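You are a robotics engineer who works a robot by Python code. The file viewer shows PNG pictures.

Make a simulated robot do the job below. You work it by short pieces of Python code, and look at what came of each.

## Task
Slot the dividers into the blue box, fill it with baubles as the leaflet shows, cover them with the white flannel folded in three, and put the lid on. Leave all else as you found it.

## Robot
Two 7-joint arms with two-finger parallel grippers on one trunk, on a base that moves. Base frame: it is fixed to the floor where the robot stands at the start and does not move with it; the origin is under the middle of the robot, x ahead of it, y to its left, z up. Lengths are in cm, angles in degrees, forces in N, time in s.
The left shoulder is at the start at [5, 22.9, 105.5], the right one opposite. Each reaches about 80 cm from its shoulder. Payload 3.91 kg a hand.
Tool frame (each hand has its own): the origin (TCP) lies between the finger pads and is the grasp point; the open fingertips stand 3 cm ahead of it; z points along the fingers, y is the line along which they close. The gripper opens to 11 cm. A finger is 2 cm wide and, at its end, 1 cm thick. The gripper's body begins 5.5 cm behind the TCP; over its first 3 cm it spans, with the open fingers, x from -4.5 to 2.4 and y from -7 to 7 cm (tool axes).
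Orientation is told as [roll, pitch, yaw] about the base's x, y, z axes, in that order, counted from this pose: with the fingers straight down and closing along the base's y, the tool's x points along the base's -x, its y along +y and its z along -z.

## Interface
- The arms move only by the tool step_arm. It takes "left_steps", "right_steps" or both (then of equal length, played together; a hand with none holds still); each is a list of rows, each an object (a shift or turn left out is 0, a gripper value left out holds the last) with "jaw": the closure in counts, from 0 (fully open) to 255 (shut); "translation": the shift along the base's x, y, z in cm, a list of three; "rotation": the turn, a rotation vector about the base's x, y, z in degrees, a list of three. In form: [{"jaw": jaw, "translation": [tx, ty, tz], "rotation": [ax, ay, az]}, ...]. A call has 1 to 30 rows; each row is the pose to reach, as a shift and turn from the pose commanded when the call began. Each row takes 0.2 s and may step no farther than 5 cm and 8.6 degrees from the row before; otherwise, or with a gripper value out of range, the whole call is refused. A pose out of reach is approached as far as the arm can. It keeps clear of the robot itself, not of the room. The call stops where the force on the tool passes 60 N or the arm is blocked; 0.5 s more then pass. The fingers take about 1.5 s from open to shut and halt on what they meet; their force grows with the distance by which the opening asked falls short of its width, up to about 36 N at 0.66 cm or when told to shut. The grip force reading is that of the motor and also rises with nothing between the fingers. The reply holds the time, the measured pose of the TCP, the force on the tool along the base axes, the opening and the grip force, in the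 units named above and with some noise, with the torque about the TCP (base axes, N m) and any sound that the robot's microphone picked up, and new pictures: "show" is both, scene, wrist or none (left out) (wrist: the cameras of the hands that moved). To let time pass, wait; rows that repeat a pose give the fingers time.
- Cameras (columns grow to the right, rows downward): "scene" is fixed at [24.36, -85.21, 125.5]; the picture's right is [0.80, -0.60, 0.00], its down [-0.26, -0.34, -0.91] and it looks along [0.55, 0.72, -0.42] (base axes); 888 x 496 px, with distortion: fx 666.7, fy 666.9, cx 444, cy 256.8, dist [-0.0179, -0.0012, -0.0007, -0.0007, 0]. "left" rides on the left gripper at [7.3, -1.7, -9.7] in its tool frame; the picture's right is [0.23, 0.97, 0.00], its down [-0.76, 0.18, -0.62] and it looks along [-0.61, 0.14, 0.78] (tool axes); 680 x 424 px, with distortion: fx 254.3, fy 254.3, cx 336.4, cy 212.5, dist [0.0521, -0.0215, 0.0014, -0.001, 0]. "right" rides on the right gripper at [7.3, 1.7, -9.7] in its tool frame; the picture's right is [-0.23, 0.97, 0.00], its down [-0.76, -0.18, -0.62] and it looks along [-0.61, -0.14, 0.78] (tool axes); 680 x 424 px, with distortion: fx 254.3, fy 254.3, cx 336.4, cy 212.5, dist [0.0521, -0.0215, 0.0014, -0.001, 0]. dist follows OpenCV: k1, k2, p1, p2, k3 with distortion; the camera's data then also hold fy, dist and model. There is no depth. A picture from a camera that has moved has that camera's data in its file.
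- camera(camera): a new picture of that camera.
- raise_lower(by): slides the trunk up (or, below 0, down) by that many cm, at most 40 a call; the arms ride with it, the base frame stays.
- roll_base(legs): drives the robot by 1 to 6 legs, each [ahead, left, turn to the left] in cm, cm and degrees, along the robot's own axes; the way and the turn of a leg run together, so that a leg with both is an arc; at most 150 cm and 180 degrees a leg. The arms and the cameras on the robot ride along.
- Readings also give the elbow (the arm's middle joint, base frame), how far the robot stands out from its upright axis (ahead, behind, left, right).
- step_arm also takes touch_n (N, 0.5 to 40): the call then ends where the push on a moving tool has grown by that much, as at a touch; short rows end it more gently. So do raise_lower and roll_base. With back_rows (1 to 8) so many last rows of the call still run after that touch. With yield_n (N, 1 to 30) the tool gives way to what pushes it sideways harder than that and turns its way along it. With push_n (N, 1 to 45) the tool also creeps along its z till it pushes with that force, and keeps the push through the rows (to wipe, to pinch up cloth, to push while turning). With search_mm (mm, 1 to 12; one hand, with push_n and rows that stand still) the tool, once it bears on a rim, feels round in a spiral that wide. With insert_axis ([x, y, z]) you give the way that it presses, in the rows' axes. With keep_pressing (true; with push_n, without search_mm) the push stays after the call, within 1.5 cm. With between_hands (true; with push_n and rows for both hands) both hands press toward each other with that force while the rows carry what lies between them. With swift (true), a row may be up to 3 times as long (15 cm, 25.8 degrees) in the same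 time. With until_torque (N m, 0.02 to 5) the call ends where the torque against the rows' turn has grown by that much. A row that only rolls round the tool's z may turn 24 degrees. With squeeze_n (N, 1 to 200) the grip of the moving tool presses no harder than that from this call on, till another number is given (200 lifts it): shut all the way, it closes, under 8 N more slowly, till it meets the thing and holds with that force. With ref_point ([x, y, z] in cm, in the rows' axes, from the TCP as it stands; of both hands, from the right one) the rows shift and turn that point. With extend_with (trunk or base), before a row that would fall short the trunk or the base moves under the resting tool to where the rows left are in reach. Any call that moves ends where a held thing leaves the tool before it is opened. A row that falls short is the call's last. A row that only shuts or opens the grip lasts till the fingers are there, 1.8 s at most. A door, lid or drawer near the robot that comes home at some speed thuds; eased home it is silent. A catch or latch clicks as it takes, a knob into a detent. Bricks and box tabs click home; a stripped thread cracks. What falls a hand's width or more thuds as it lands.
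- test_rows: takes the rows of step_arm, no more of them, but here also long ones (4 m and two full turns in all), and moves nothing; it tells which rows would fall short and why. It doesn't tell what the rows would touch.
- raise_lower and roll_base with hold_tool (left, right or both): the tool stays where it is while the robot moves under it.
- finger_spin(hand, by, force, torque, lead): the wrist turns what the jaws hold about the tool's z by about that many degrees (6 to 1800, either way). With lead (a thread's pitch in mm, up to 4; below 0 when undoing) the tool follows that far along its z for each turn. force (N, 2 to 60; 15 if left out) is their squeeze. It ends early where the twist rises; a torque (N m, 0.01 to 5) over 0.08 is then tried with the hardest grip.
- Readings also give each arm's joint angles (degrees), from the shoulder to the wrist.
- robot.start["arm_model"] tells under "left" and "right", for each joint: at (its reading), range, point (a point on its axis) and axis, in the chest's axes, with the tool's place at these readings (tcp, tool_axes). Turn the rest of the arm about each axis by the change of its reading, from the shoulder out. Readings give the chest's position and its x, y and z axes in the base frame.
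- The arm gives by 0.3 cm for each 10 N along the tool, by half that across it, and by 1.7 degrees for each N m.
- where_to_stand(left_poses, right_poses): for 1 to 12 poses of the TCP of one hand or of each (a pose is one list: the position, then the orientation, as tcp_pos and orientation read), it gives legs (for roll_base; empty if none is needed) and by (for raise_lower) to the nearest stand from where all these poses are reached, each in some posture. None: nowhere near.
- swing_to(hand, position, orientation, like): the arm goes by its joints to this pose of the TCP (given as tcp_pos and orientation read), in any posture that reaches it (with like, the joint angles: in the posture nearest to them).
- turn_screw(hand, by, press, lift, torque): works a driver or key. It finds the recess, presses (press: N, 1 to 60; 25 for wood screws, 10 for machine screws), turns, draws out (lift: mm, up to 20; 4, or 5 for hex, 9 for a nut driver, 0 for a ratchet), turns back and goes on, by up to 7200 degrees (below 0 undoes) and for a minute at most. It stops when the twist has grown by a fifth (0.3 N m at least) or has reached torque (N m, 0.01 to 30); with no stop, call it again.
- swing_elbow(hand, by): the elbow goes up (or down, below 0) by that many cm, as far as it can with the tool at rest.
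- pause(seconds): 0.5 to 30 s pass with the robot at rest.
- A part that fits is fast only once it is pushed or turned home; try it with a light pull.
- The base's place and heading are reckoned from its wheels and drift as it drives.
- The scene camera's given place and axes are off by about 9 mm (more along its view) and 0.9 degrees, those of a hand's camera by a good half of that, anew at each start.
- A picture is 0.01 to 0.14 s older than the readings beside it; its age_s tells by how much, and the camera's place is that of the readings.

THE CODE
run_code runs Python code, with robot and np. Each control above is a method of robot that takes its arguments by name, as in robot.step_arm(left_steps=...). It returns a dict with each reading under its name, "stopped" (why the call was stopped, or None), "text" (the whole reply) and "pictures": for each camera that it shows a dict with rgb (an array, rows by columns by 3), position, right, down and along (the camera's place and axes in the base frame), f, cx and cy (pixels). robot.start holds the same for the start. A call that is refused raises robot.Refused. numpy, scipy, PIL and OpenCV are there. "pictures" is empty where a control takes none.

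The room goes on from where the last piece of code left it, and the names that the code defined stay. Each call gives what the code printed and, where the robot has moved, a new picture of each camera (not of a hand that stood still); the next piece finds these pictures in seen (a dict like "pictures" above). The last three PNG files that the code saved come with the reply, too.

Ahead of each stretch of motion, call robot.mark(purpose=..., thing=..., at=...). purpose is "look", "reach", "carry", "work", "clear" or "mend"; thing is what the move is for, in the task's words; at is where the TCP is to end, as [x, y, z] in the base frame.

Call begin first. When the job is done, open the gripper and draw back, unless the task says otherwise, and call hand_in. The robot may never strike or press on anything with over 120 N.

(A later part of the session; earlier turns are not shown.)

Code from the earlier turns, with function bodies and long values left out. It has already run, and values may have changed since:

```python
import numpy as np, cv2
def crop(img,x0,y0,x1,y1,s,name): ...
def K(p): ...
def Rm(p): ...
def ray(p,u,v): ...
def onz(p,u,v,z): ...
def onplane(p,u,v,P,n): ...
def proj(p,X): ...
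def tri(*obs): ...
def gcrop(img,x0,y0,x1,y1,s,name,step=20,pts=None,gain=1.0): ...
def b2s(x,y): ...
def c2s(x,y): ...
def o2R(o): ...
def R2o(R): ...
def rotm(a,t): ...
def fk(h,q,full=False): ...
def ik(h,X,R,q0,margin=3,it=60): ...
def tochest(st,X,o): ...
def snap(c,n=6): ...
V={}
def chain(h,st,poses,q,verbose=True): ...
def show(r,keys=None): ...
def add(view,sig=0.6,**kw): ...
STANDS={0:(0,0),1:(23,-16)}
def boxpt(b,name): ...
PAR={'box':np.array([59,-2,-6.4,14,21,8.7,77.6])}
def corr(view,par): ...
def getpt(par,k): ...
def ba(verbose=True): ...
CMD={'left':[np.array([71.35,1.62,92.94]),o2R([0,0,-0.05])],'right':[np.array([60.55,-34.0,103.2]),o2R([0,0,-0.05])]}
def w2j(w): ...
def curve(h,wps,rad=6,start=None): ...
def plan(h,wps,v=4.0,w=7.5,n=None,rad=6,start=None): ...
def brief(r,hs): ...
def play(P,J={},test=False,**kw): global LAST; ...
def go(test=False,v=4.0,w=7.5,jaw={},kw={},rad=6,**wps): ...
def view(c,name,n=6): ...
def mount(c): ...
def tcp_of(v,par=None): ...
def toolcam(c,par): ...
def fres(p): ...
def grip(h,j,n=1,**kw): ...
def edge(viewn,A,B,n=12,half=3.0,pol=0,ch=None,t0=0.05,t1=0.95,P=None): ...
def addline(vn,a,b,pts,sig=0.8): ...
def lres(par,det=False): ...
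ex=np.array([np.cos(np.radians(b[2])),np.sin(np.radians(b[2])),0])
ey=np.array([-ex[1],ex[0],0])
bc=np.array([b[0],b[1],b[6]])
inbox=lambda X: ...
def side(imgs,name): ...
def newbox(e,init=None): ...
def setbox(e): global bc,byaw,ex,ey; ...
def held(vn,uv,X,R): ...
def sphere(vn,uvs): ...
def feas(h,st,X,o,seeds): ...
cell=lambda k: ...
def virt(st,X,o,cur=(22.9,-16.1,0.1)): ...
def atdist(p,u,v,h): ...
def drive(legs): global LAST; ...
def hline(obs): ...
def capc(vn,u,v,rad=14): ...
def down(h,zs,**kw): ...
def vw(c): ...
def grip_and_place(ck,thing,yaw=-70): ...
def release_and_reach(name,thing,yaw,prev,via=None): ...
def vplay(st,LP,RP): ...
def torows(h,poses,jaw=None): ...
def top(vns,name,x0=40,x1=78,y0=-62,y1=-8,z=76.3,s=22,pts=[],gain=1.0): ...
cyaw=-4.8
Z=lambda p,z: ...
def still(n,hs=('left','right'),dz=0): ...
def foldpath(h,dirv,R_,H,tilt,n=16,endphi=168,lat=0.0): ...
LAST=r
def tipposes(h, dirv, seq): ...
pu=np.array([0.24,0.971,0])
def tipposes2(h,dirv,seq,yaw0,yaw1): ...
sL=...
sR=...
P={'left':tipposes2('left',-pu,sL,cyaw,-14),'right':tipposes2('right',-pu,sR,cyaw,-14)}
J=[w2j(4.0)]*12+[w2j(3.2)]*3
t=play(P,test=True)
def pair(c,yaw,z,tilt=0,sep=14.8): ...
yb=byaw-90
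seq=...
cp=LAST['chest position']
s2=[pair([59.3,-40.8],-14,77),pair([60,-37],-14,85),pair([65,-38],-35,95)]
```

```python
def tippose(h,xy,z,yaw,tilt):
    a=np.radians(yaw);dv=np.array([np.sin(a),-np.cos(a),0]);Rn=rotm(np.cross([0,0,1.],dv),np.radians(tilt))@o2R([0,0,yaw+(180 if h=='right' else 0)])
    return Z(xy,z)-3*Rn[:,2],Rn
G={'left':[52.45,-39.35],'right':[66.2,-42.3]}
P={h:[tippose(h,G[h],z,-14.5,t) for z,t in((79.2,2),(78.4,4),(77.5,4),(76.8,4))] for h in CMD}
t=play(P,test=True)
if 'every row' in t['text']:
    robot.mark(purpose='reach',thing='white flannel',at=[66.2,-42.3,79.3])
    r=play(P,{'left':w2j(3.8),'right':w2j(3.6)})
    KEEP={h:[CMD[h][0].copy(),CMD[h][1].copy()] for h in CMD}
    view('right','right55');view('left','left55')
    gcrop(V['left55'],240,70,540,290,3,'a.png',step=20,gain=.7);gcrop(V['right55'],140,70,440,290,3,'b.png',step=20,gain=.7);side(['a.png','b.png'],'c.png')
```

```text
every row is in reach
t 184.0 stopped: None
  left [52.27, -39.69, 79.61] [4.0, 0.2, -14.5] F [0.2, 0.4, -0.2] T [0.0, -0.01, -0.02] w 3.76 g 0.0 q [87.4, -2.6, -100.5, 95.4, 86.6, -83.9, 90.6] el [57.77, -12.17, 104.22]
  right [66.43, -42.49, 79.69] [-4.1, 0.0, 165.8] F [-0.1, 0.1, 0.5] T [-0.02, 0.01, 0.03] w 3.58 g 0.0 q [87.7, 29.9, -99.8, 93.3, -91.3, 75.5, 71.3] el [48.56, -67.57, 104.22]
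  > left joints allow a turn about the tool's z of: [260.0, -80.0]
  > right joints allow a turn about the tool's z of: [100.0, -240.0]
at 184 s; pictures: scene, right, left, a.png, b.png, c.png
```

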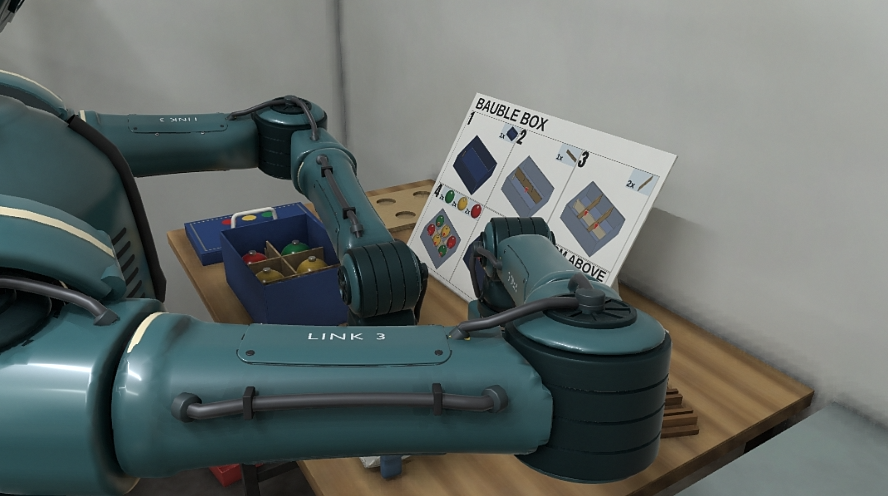

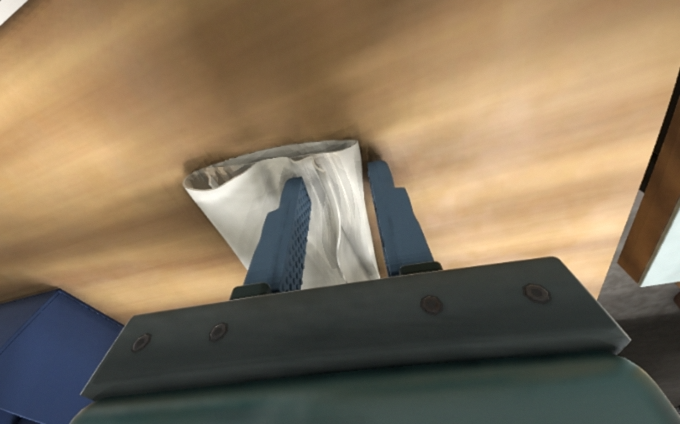

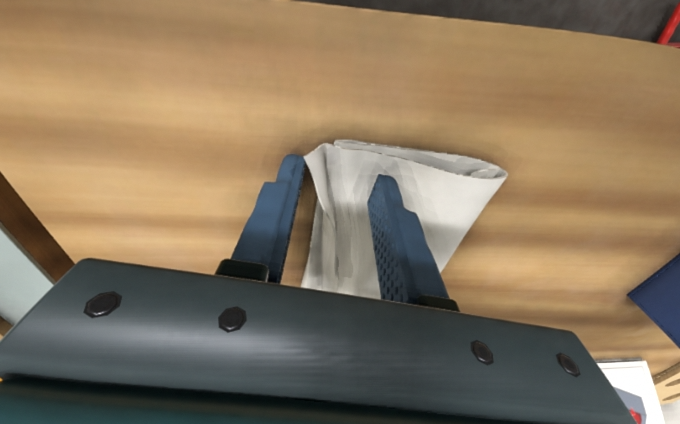

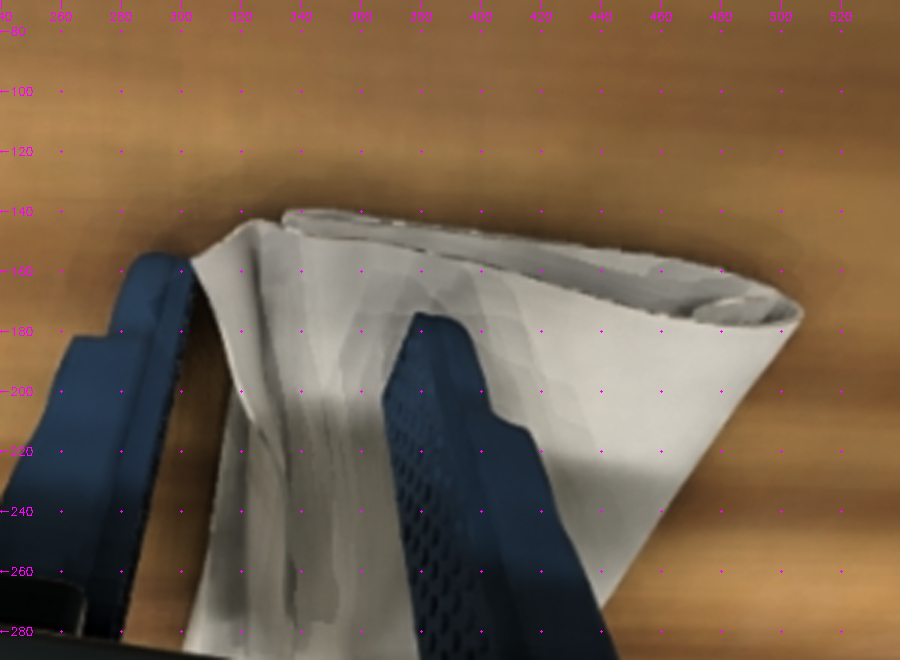

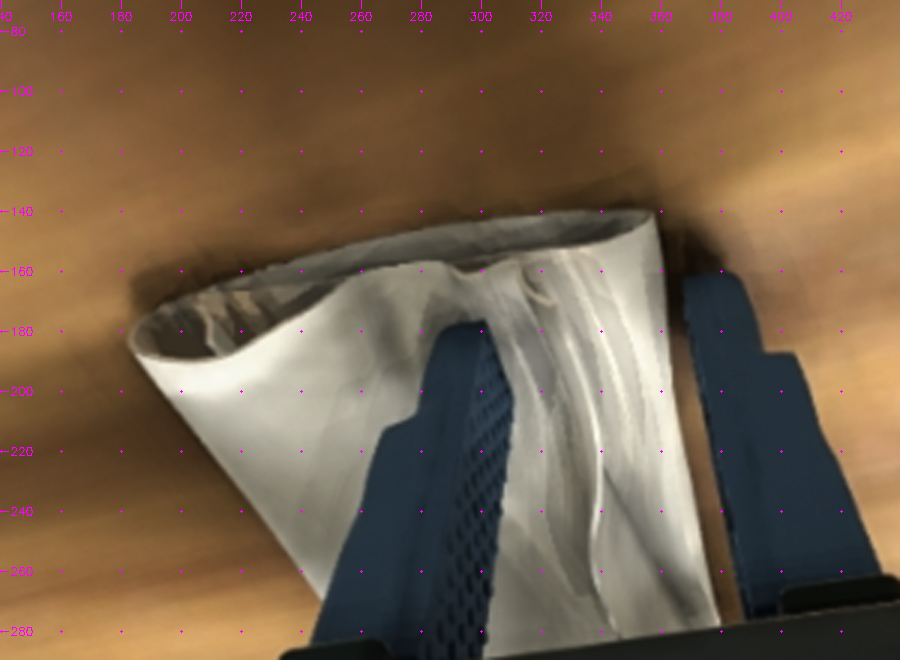

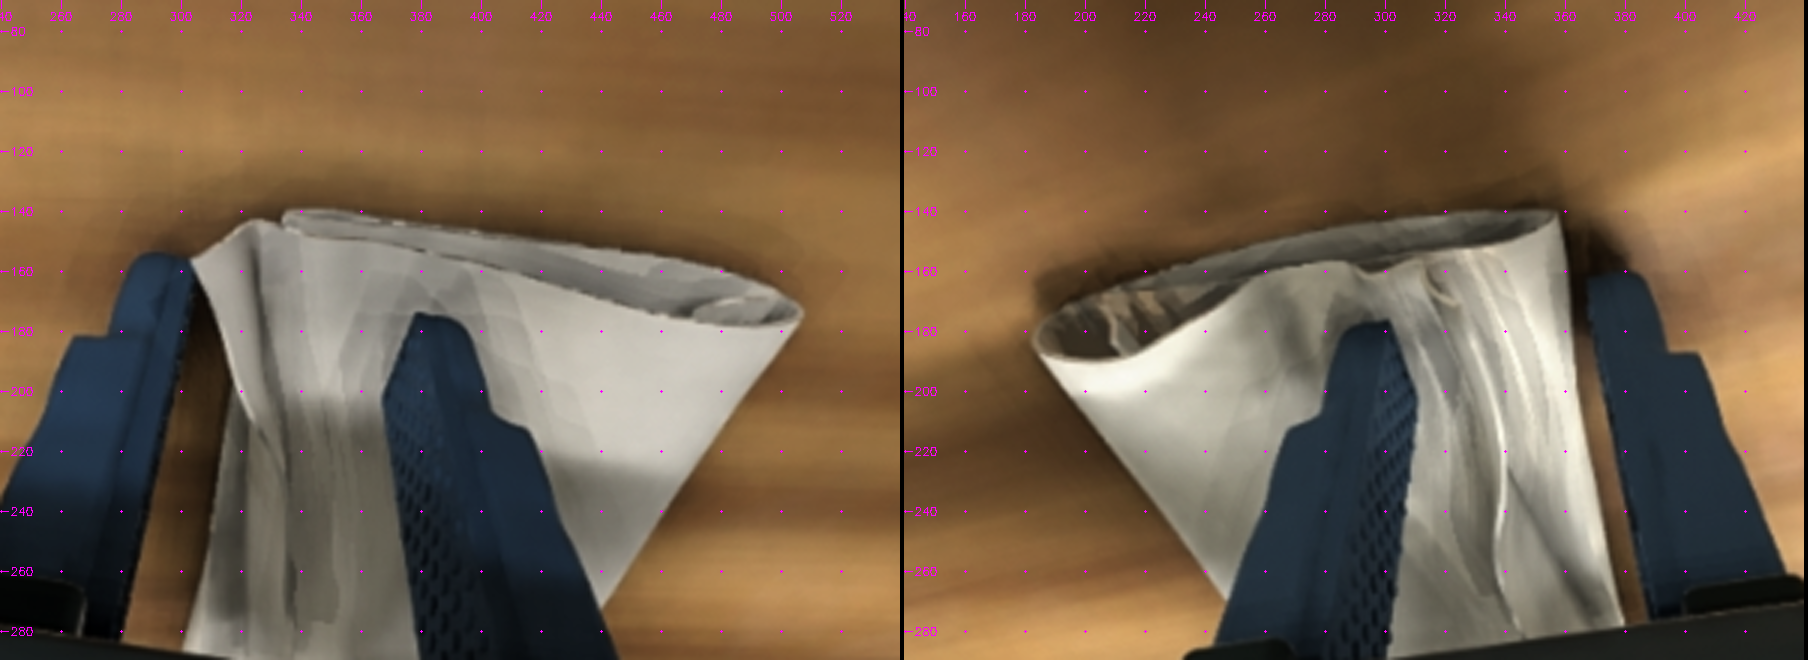

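```python
import inspect
print(CMD); print(KEEP)
for c in ('scene','left','right'):
    view(c,'now_'+c)
from PIL import Image
Image.fromarray(V['now_scene']['rgb']).save('a.png');Image.fromarray(V['now_left']['rgb']).save('b.png');Image.fromarray(V['now_right']['rgb']).save('c.png')
```

```text
{'left': [array([ 52.39760312, -39.5526037 ,  79.79269215]), array([[-0.96814764,  0.24977009,  0.01746563],
       [ 0.25038   ,  0.96578928,  0.06753457],
       [-0.        ,  0.06975647, -0.99756405]])], 'right': [array([ 66.14760312, -42.5026037 ,  79.79269215]), array([[ 0.96814764, -0.24977009,  0.01746563],
       [-0.25038   , -0.96578928,  0.06753457],
       [ 0.        , -0.06975647, -0.99756405]])]}
{'left': [array([ 52.39760312, -39.5526037 ,  79.79269215]), array([[-0.96814764,  0.24977009,  0.01746563],
       [ 0.25038   ,  0.96578928,  0.06753457],
       [-0.        ,  0.06975647, -0.99756405]])], 'right': [array([ 66.14760312, -42.5026037 ,  79.79269215]), array([[ 0.96814764, -0.24977009,  0.01746563],
       [-0.25038   , -0.96578928,  0.06753457],
       [ 0.        , -0.06975647, -0.99756405]])]}
at 184 s; pictures: a.png, b.png, c.png
```

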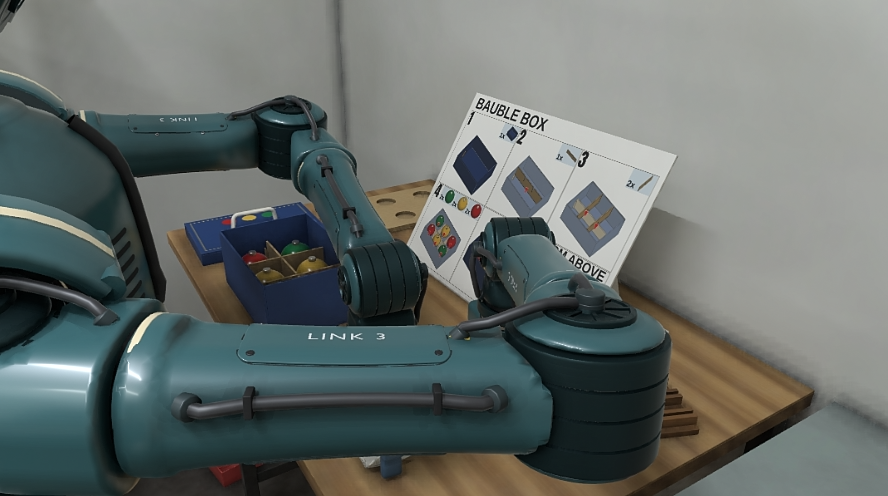

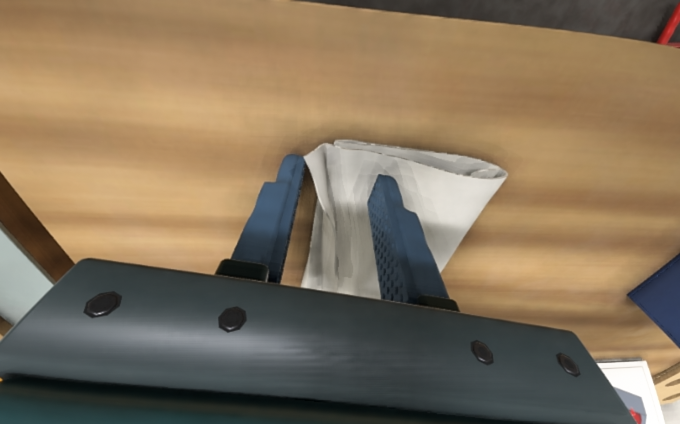

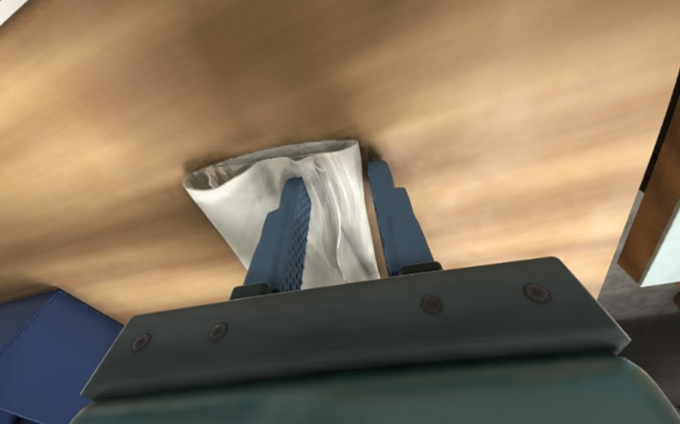

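```python
robot.mark(purpose='reach',thing='white flannel',at=[float(x) for x in CMD['left'][0]-[0,0,0.6]])
J=[None]*3+[255]*2
r=play(still(5,dz=-0.2),{'left':J,'right':J},push_n=5,squeeze_n=200)
for h in CMD:
    z=r[h+'_tcp_pos'][2]
    CMD[h]=[np.array([KEEP[h][0][0],KEEP[h][0][1],z]),KEEP[h][1].copy()]
print(r['text'])
```

```text
t 186.0 stopped: None
  left [52.35, -39.8, 79.33] [4.0, 0.1, -14.5] F [0.5, 0.8, 4.6] T [0.03, 0.02, 0.01] w 0.32 g 36.2 q [87.0, -2.6, -100.7, 95.2, 86.2, -83.8, 90.4] el [57.96, -12.15, 103.78]
  right [66.27, -42.28, 79.3] [-4.1, 0.3, 165.7] F [-1.4, -0.1, 4.2] T [0.01, -0.05, -0.02] w 0.39 g 36.1 q [87.2, 29.7, -99.9, 93.3, -92.0, 74.9, 71.5] el [48.56, -67.53, 103.94]
  > left joints allow a turn about the tool's z of: [260.0, -80.0]
  > right joints allow a turn about the tool's z of: [100.0, -240.0]
  (resynced left )
  (resynced right )
time: 186.0
left_tcp_pos: [52.35, -39.8, 79.33]
left_orientation: [4.0, 0.1, -14.5]
left_ft_force: [0.5, 0.8, 4.6]
left_mean force: [0.98, 0.76, 5.87]
left_ft_torque: [0.03, 0.02, 0.01]
left_width: 0.32
left_grasp_force: 36.2
left_joint angles: [87.0, -2.6, -100.7, 95.2, 86.2, -83.8, 90.4]
left_elbow: [57.96, -12.15, 103.78]
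right_tcp_pos: [66.27, -42.28, 79.3]
right_orientation: [-4.1, 0.3, 165.7]
right_ft_force: [-1.4, -0.1, 4.2]
right_mean force: [-0.19, -0.1, 5.04]
right_ft_torque: [0.01, -0.05, -0.02]
right_width: 0.39
right_grasp_force: 36.1
right_joint angles: [87.2, 29.7, -99.9, 93.3, -92.0, 74.9, 71.5]
right_elbow: [48.56, -67.53, 103.94]
left joints allow a turn about the tool's z of: [260.0, -80.0]
right joints allow a turn about the tool's z of: [100.0, -240.0]
trunk travel left (down, up): [-27.4, 22.9]
robot x, y, heading: [20.05, -27.32, -6.6]
stands out: [57.3, 29.5, 29.5, 43.0]
chest position: [19.94, -27.28, 105.73]
chest axes: [[0.9933, -0.1155, 0.0006], [0.1155, 0.9933, -0.0002], [-0.0006, 0.0002, 1.0]]
at 186 s; pictures: scene, right, left
```

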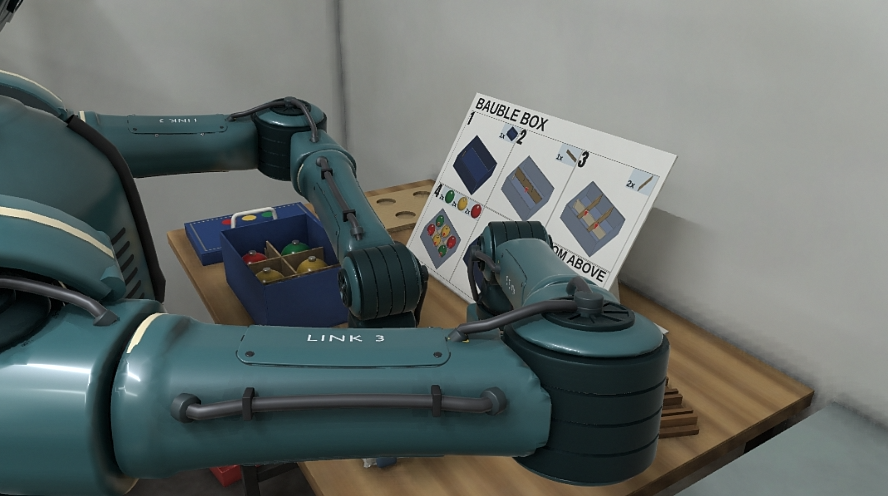

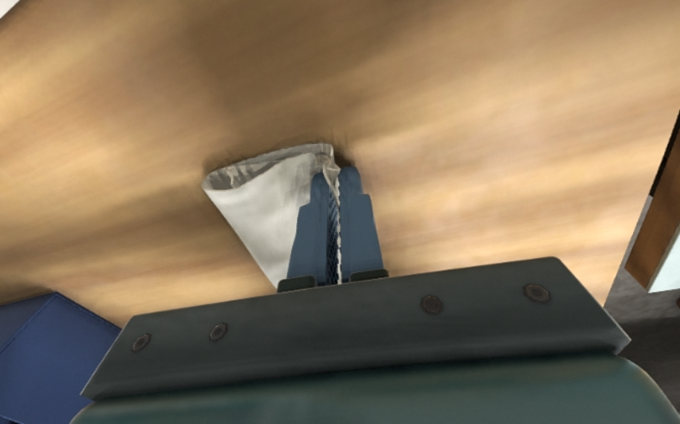

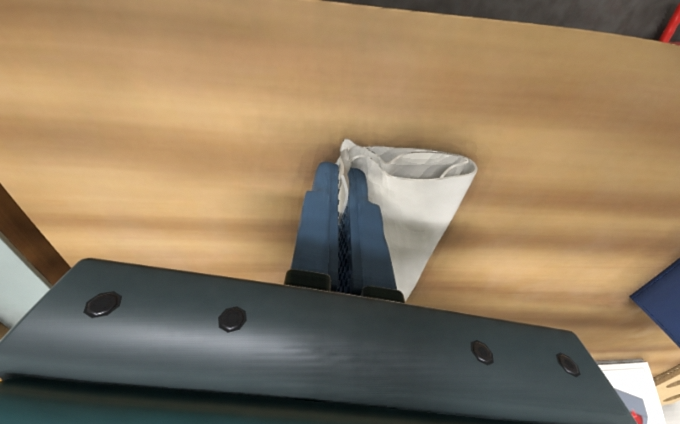

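```python
tipsL=CMD['left'][0]+3*CMD['left'][1][:,2];tipsR=CMD['right'][0]+3*CMD['right'][1][:,2]
print(tipsL,tipsR)
SEP=np.linalg.norm((tipsR-tipsL)[:2]);print(SEP)
d=np.array([0.7,2.5,6.0])
robot.mark(purpose='carry',thing='white flannel',at=[float(x) for x in CMD['left'][0]+d])
P={h:[(CMD[h][0]+np.array([d[0]*s**2,d[1]*s**2,d[2]*s]),CMD[h][1].copy()) for s in (0.12,0.3,0.5,0.7,0.88,1.0)] for h in CMD}
r=play(P)
for c in ('left','right'):view(c,'pk1'+c[0])
gcrop(V['pk1l'],220,80,560,310,3,'a.png',50)
gcrop(V['pk1r'],130,80,470,310,3,'b.png',50)
```

```text
[ 52.45       -39.35        76.33730785] [ 66.2        -42.3         76.30730785]
14.062894438912638
t 187.6 stopped: None
  left [52.99, -37.25, 85.14] [4.0, 0.2, -14.5] F [-0.7, -0.3, 0.3] T [0.0, -0.02, -0.03] w 0.26 g 36.3 q [92.2, 2.9, -94.8, 101.0, 91.5, -89.0, 90.0] el [58.44, -9.18, 107.05]
  right [66.96, -39.86, 84.96] [-4.0, -0.1, 165.7] F [-0.4, -0.4, 1.1] T [-0.01, -0.02, -0.01] w 0.34 g 35.9 q [92.2, 26.1, -96.1, 91.7, -87.0, 81.0, 73.0] el [49.63, -65.87, 106.35]
  > left joints allow a turn about the tool's z of: [260.0, -80.0]
  > right joints allow a turn about the tool's z of: [100.0, -240.0]
at 188 s; pictures: scene, right, left, a.png, b.png
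```

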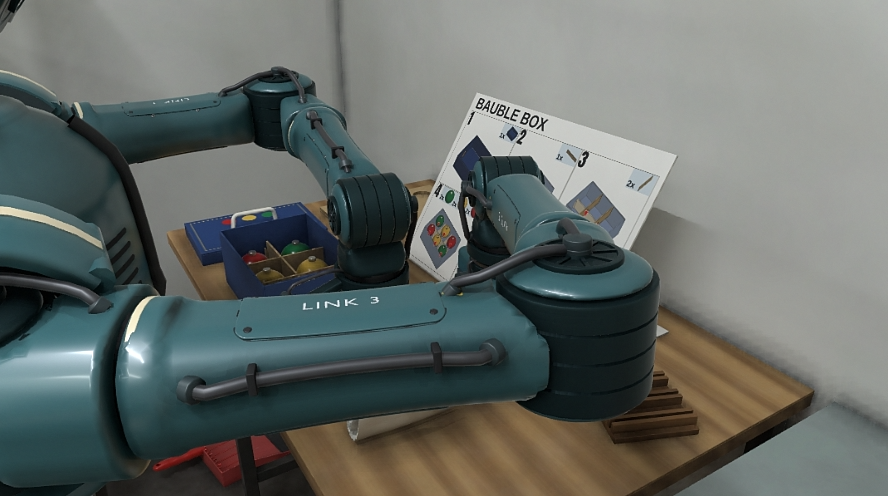

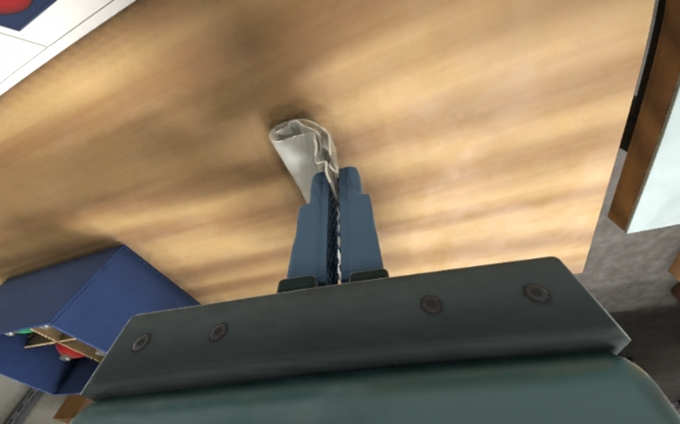

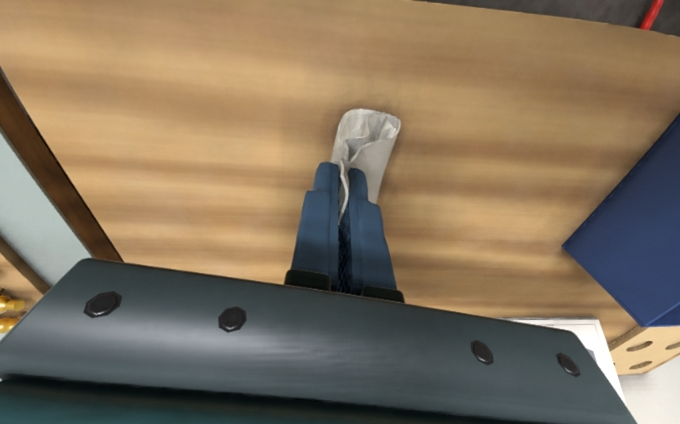

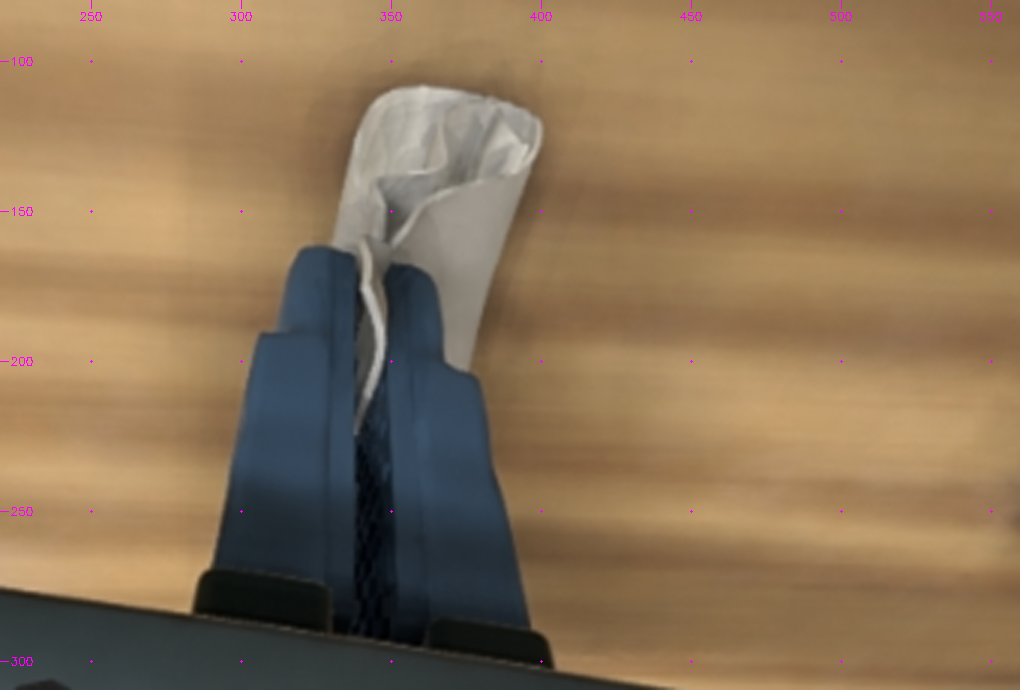

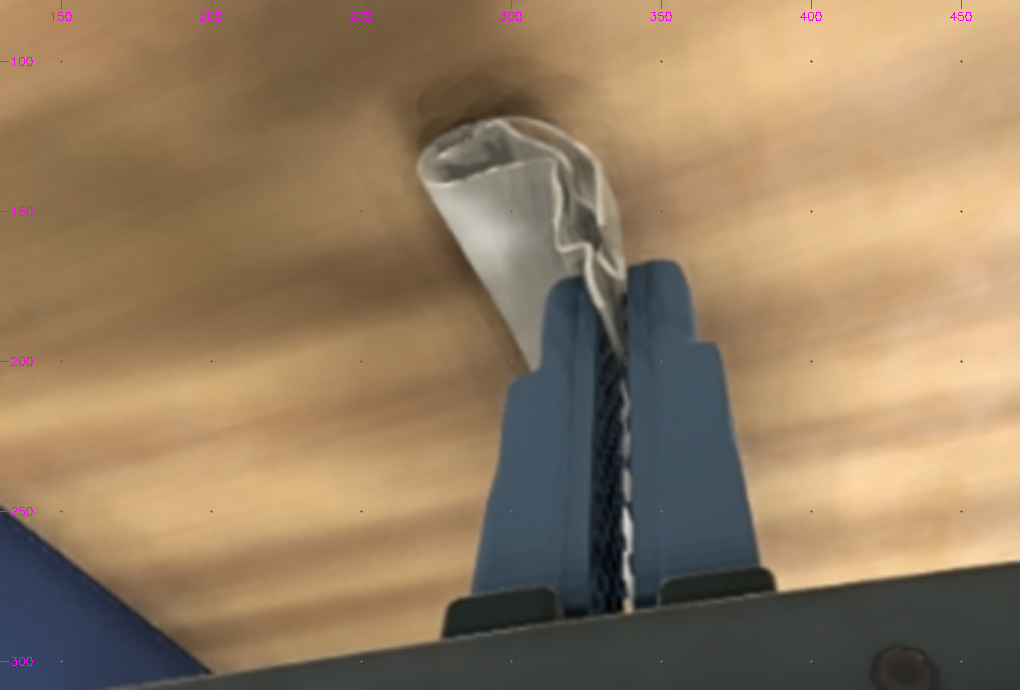

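```python
SEP=13.95
A=pair([60.5,-37.6],-15,88,2,SEP);B=pair([65,-38],-35,96,0,SEP)
r=go(test=True,left=[(A['left'][0],A['left'][1]),(B['left'][0],B['left'][1])],right=[(A['right'][0],A['right'][1]),(B['right'][0],B['right'][1])],v=2.5,w=5)
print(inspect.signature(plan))
```

```text
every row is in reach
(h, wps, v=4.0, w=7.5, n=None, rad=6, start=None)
at 188 s; pictures: scene
```

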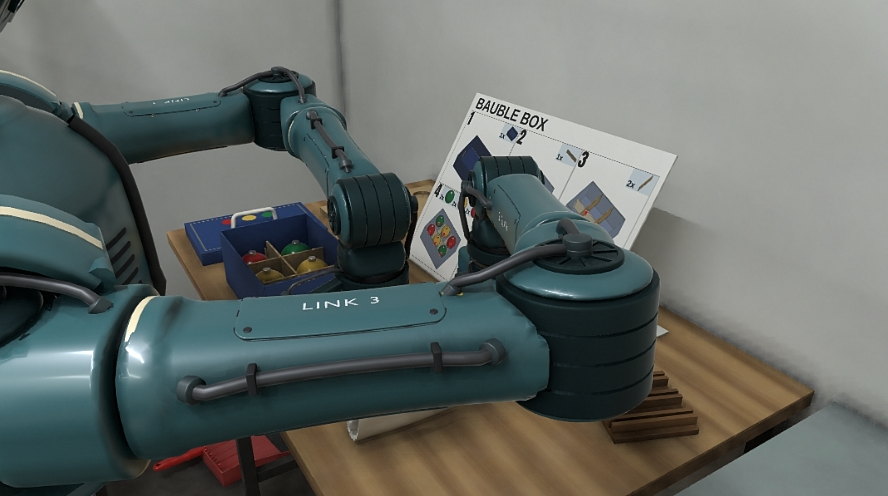

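```python
from scipy.interpolate import PchipInterpolator
from scipy.spatial.transform import Rotation as Rot
def pairpath(keys,n,sep=None,ts=None,ease=True):
    keys=np.array(keys,float);sep=sep or SEP
    if ts is None:
        d=np.diff(keys,axis=0);L=np.sqrt(d[:,0]**2+d[:,1]**2+d[:,3]**2+(d[:,2]*0.35)**2+(d[:,4]*0.3)**2);ts=np.r_[0,np.cumsum(L)]
    ts=np.array(ts,float)/ts[-1];f=PchipInterpolator(ts,keys)
    p0=pair(keys[0][:2],keys[0][2],keys[0][3],keys[0][4],sep);P={h:[] for h in p0}
    for i in range(1,n+1):
        u=i/n;s=(0.5*u+0.5*(3*u*u-2*u**3)) if ease else u;k=f(s);p=pair(k[:2],k[2],k[3],k[4],sep);b=max(0,1-2*u)
        for h in p:
            dR=Rot.from_matrix(CMD[h][1]@p0[h][1].T).as_rotvec()
            P[h].append((p[h][0]+b*(CMD[h][0]-p0[h][0]),Rot.from_rotvec(b*dR).as_matrix()@p[h][1]))
    return P
tl=CMD['left'][0]+3*CMD['left'][1][:,2];tr=CMD['right'][0]+3*CMD['right'][1][:,2];c=(tl+tr)/2
P=pairpath([[c[0],c[1],-12.1,c[2],4],[61,-37.8,-16,88,2],[65,-38,-35,96,0]],10)
for h in P: print(h,np.round([p[0] for p in P[h]],1))
r=play(P,test=True)
if 'every row' in r['text']:
    robot.mark(purpose='carry',thing='white flannel',at=[float(x) for x in P['left'][-1][0]])
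    r=play(P)
```

```text
left [[ 53.2 -36.8  86.5]
 [ 53.5 -36.5  87.9]
 [ 53.9 -36.2  89.7]
 [ 54.4 -35.9  91.4]
 [ 55.  -35.6  93.1]
 [ 55.8 -35.2  94.7]
 [ 56.8 -34.9  96.2]
 [ 57.7 -34.5  97.4]
 [ 58.6 -34.2  98.4]
 [ 59.3 -34.   99. ]]
right [[ 67.  -39.9  86.4]
 [ 67.1 -39.8  87.9]
 [ 67.4 -39.7  89.6]
 [ 67.8 -39.9  91.4]
 [ 68.2 -40.1  93.1]
 [ 68.8 -40.5  94.7]
 [ 69.3 -40.9  96.2]
 [ 69.9 -41.3  97.4]
 [ 70.4 -41.7  98.4]
 [ 70.7 -42.   99. ]]
every row is in reach
t 190.1 stopped: None
  left [59.11, -34.13, 98.81] [0.1, 0.0, -34.7] F [-0.3, 0.0, 0.0] T [0.0, -0.02, 0.01] w 0.26 g 35.6 q [102.3, 11.0, -81.5, 93.6, 102.9, -99.9, 56.5] el [57.82, -4.78, 112.29]
  right [70.83, -41.85, 98.68] [0.1, -0.1, 145.1] F [-0.5, 0.1, -0.4] T [0.0, 0.0, 0.06] w 0.34 g 35.9 q [105.2, 20.4, -91.0, 74.9, -77.2, 98.0, 83.6] el [49.68, -62.66, 113.27]
  > left joints allow a turn about the tool's z of: [230.0, -120.0]
  > right joints allow a turn about the tool's z of: [90.0, -250.0]
at 190 s; pictures: scene, right, left
```

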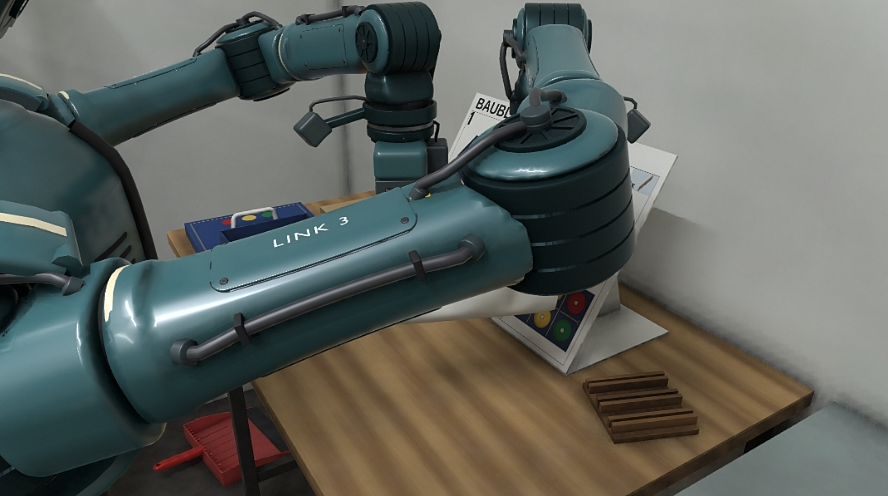

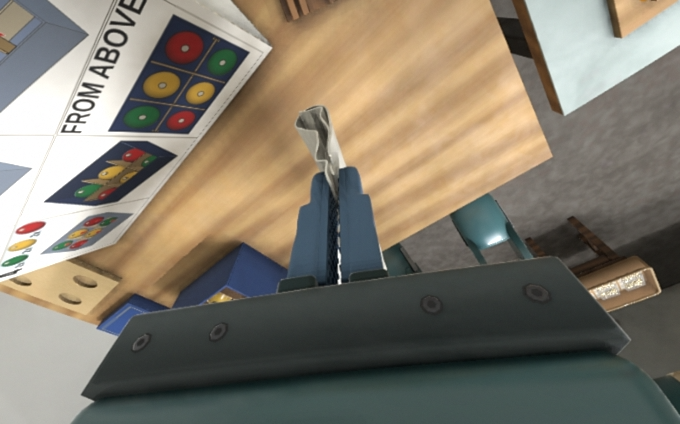

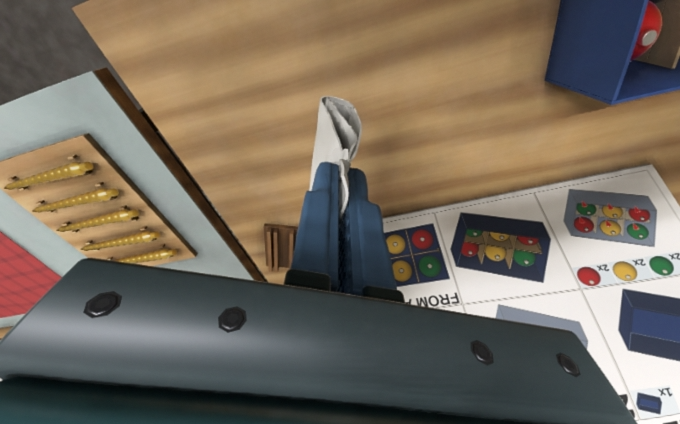

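```python
for c in ('left','right'):view(c,'pk2'+c[0])
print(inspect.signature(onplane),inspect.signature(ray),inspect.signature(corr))
for n,h,uv in (('pk2l','left',(330,97)),('pk2r','right',(312,106))):
    cam=corr(n,PAR);X,Rh=CMD[h]
    for off in (1.8,2.3,2.8):
        p=onplane(cam,*uv,X+Rh[:,0]*off,Rh[:,0]) if len(inspect.signature(onplane).parameters)==5 else onplane(cam,uv,X+Rh[:,0]*off,Rh[:,0])
        print(h,off,np.round(p,1),np.round(Rh.T@(p-X),1))
gcrop(V['pk2l'],260,70,420,230,5,'a.png',50)
gcrop(V['pk2r'],250,70,410,230,5,'b.png',50)
print(bc,ex,ey,byaw,STANDS)
```

```text
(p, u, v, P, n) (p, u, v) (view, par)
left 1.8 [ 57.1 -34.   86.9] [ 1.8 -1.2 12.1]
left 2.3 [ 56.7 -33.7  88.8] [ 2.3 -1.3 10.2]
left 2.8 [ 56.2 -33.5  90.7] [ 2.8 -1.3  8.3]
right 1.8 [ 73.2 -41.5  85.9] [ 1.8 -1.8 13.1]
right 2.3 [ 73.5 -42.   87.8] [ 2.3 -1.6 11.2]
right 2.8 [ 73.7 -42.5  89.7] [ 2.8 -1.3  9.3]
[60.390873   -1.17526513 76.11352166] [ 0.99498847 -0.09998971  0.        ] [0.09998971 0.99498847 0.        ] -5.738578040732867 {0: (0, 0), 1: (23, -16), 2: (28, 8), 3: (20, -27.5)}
at 191 s; pictures: a.png, b.png
```

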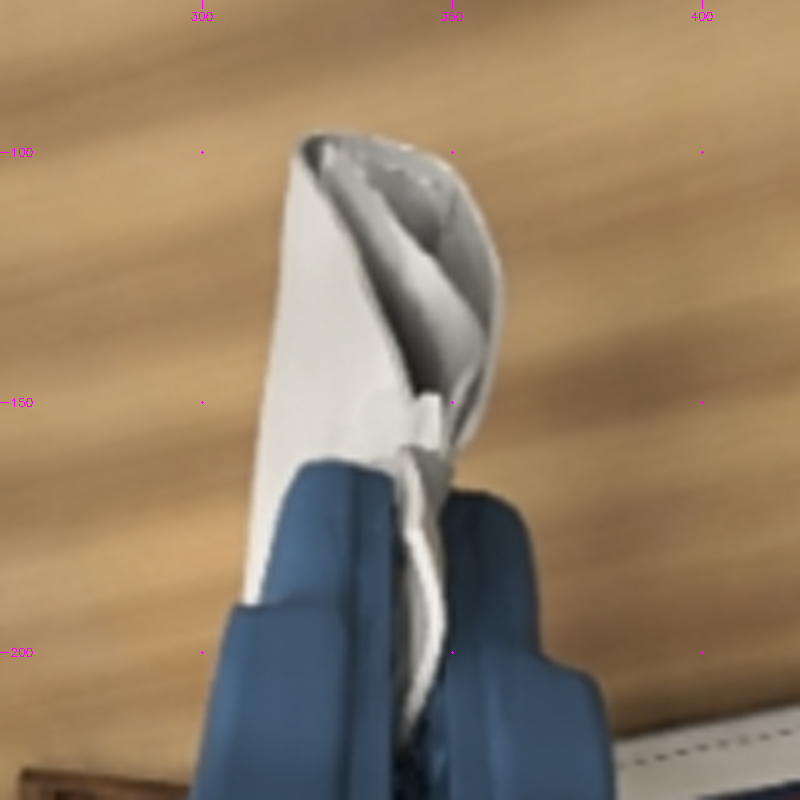

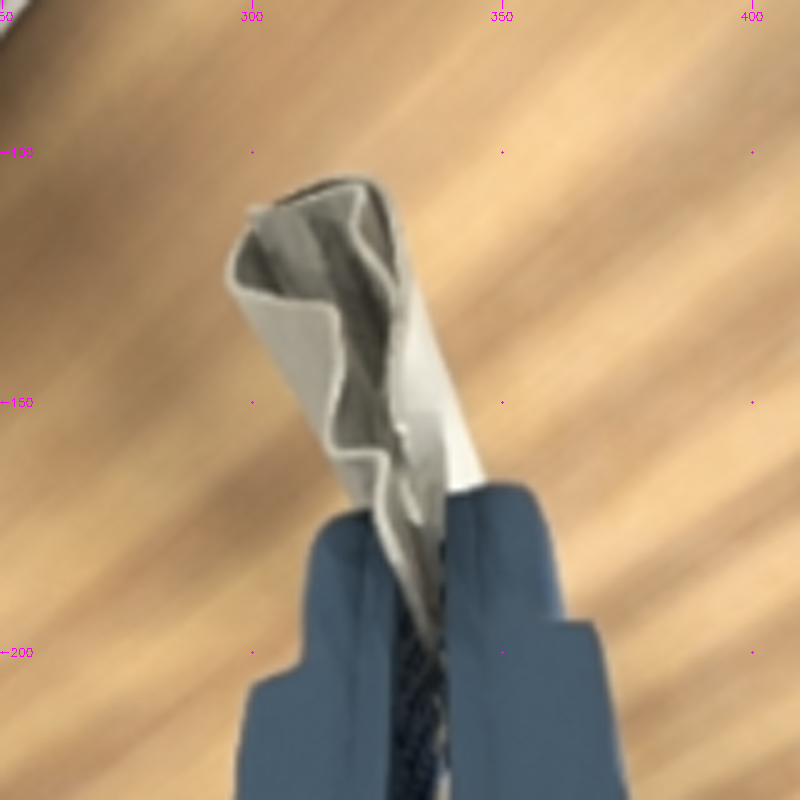

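```python
def seq(keys):
    L=[];Rr=[]
    for k in keys:
        p=pair(k[:2],k[2],k[3],k[4],SEP);L.append(p['left']);Rr.append(p['right'])
    return L,Rr
Y=byaw-90
cur=np.array(LAST['chest position'][:2]);print(cur,LAST['robot x, y, heading'])
for st in ((15,-8,-6.6),(14,-9,-6.6),(16,-10,-6.6),(18,-10,-6.6),(13,-6,-6.6)):
    c0=np.array([65,-38])+np.array(st[:2])-cur
    f=lambda a:(bc+ex*a)[:2]
    keys=[[*c0,-35,96,0],[*(c0*0.6+f(4.5)*0.4),-60,96,0],[*(c0*0.25+f(4.5)*0.75),-80,95.5,0],[*f(4.5),Y,94.5,0],[*f(4.5),Y,90.5,0],[*f(1),Y,87.5,8],[*f(-3.8),Y,83.3,12],[*f(-3.8),Y,92,0]]
    print(st);vplay(st,*seq(keys))
```

```text
[ 20.11 -27.29] [20.05, -27.32, -6.6]
(15, -8, -6.6)
every row is in reach
(14, -9, -6.6)
every row is in reach
(16, -10, -6.6)
every row is in reach
(18, -10, -6.6)
every row is in reach
(13, -6, -6.6)
every row is in reach
at 191 s; pictures: scene
```

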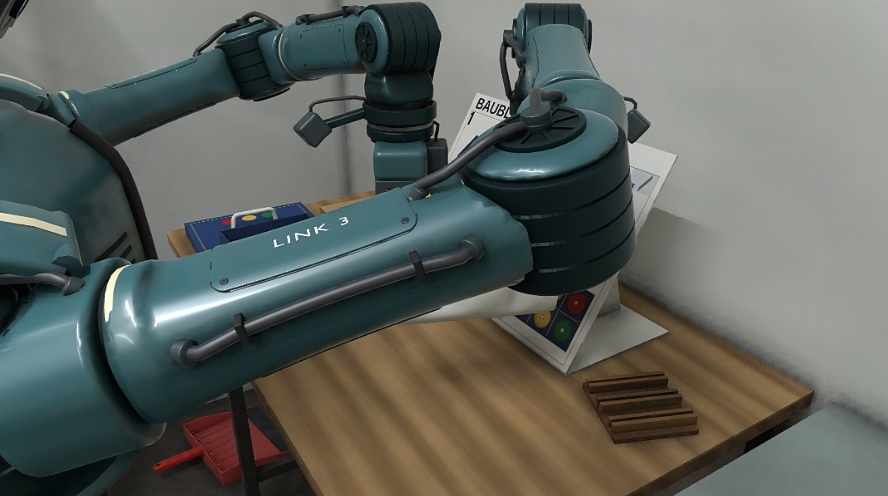

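```python
x,y,hd=LAST['robot x, y, heading'];a=np.radians(hd);d=np.array([15-x,-8-y])
leg=[float(d[0]*np.cos(a)+d[1]*np.sin(a)),float(-d[0]*np.sin(a)+d[1]*np.cos(a)),0];print(leg)
robot.mark(purpose='carry',thing='white flannel',at=[float(v) for v in CMD['left'][0]+[d[0],d[1],0]])
r=drive([leg]);STANDS[4]=(15,-8);CUR=4
for c in ('left','right'):view(c,'pk3'+c[0])
view('scene','pk3s')
Image.fromarray(V['pk3l']['rgb']).save('a.png');Image.fromarray(V['pk3r']['rgb']).save('b.png')
```

```text
[-7.237118213804186, 18.611529221410684, 0]
stopped: None
  time: 192.9
  left_tcp_pos: [54.12, -14.62, 98.73]
  left_orientation: [0.1, 0.1, -35.0]
  left_ft_force: [1.0, 0.1, 0.6]
  left_ft_torque: [-0.01, -0.01, 0.01]
  left_width: 0.26
  left_grasp_force: 35.9
  left_joint angles: [102.3, 11.0, -81.5, 93.7, 102.9, -99.9, 56.2]
  left_elbow: [52.81, 14.62, 111.97]
  right_tcp_pos: [65.64, -22.41, 98.73]
  right_orientation: [0.0, -0.1, 145.2]
  right_ft_force: [0.5, 0.0, -0.2]
  right_ft_torque: [0.04, 0.0, 0.05]
  right_width: 0.34
  right_grasp_force: 35.8
  right_joint angles: [105.2, 20.4, -91.0, 75.0, -77.2, 97.9, 83.6]
  right_elbow: [44.48, -43.16, 113.15]
  trunk travel left (down, up): [-27.4, 22.9]
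  robot x, y, heading: [15.12, -7.84, -6.5]
  stands out: [60.4, 29.5, 32.3, 38.1]
  chest position: [14.88, -7.92, 105.35]
  chest axes: [[0.9935, -0.114, -0.0004], [0.114, 0.9935, 0.0001], [0.0004, -0.0002, 1.0]]
at 194 s; pictures: scene, right, left, a.png, b.png
```

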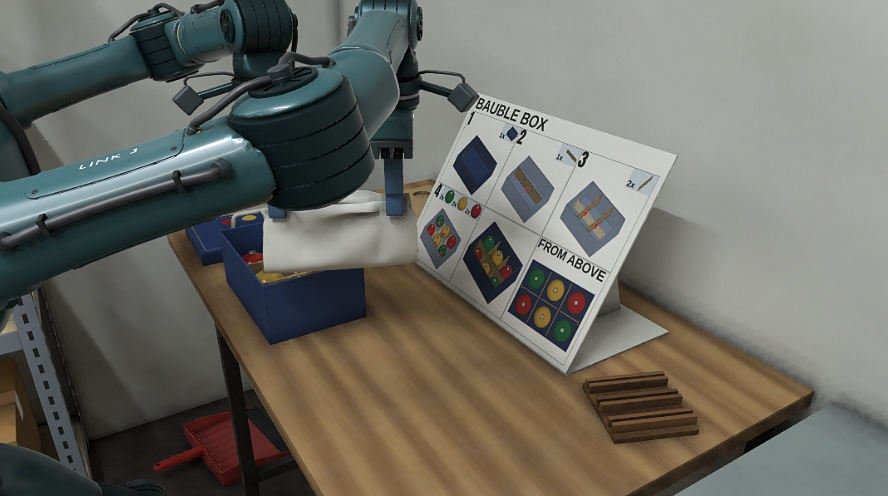

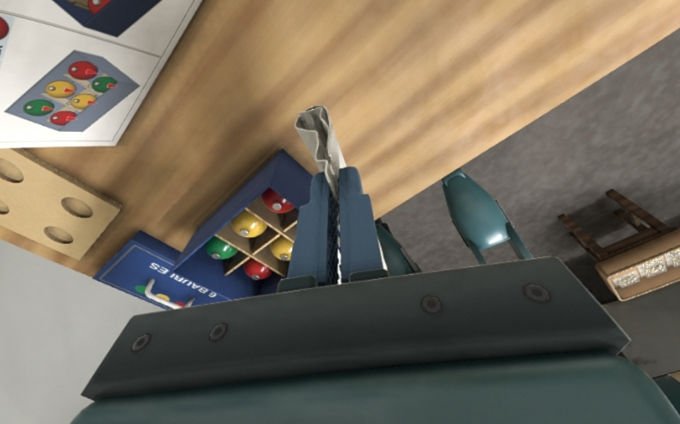

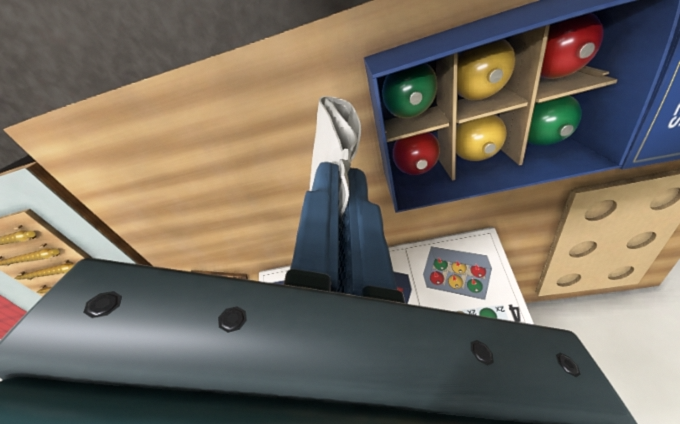

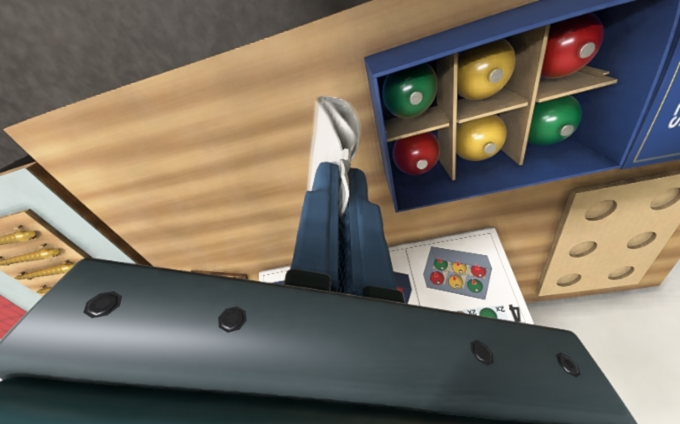

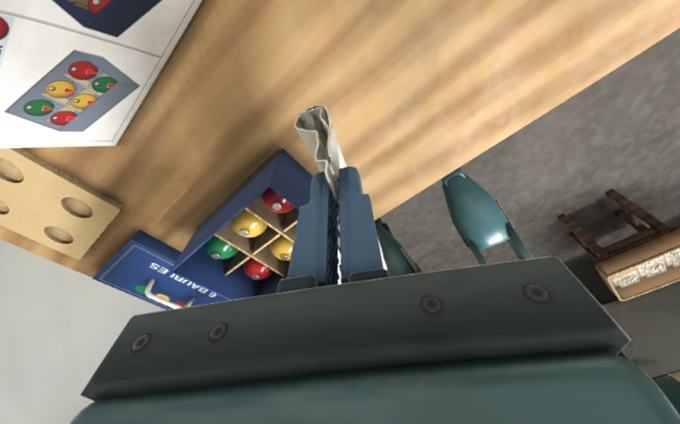

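```python
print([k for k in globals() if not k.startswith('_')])
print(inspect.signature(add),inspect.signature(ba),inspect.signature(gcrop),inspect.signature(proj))
def boxpts():
    o={}
    for a,sa in (('N',-1),('F',1)):
        for b,sb in (('L',1),('R',-1)):
            for c,z in (('t',8.89),('b',0)):
                o[a+b+c]=bc+ex*sa*7.2+ey*sb*10.745+[0,0,z]
    return o
for n in ('pk3l','pk3r','pk3s'):
    cam=corr(n,PAR);print(n,{k:np.round(proj(cam,p),1).tolist() for k,p in boxpts().items()})
gcrop(V['pk3l'],350,40,450,230,5,'a.png',10,gain=1.6)
gcrop(V['pk3l'],580,100,680,200,7,'b.png',10,gain=1.8)
gcrop(V['pk3r'],160,135,320,295,6,'c.png',10,gain=1.8)
```

```text
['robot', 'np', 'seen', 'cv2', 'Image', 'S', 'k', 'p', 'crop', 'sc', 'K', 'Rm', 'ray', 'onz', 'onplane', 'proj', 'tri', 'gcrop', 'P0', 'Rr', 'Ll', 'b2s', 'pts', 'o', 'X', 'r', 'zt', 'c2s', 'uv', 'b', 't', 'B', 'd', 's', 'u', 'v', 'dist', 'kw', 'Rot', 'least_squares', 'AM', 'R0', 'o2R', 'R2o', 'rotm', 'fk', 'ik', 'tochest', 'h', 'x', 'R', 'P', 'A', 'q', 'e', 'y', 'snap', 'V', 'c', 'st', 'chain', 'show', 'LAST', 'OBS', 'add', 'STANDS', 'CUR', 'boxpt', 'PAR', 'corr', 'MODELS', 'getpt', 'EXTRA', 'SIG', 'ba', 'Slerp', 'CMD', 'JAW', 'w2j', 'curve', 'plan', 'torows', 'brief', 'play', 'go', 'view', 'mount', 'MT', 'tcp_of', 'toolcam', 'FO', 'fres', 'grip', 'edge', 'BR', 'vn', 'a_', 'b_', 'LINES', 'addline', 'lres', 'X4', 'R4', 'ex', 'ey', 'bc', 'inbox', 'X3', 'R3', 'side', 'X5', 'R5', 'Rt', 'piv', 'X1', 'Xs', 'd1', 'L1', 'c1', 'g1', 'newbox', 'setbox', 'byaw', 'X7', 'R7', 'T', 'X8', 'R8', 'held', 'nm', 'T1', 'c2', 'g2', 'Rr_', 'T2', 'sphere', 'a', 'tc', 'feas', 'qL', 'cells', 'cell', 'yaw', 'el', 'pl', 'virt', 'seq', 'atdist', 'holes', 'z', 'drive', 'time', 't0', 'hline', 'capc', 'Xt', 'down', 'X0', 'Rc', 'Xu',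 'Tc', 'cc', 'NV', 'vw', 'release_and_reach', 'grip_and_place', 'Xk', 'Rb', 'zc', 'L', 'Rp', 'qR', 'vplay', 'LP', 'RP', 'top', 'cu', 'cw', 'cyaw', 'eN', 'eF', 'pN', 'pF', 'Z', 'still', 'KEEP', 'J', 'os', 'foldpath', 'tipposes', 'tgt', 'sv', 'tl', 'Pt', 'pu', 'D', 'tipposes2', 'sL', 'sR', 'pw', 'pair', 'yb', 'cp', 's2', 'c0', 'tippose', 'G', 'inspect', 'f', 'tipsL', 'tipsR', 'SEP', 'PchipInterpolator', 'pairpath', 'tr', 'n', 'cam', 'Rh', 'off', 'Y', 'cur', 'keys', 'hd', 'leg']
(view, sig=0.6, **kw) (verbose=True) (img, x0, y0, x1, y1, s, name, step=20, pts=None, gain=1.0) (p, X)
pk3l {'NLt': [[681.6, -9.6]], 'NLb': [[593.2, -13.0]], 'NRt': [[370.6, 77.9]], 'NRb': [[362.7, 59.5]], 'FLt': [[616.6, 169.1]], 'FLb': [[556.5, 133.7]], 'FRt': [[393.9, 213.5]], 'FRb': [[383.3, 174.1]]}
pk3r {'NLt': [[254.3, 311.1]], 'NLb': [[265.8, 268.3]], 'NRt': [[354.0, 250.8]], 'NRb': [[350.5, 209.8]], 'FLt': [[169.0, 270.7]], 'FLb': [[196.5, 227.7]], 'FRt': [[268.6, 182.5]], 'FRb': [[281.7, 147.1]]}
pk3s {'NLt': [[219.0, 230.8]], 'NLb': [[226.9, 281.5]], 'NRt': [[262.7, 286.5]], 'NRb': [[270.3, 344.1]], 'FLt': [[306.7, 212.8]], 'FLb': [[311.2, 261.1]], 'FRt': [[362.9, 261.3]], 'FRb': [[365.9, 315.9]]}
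at 194 s; pictures: a.png, b.png, c.png
```

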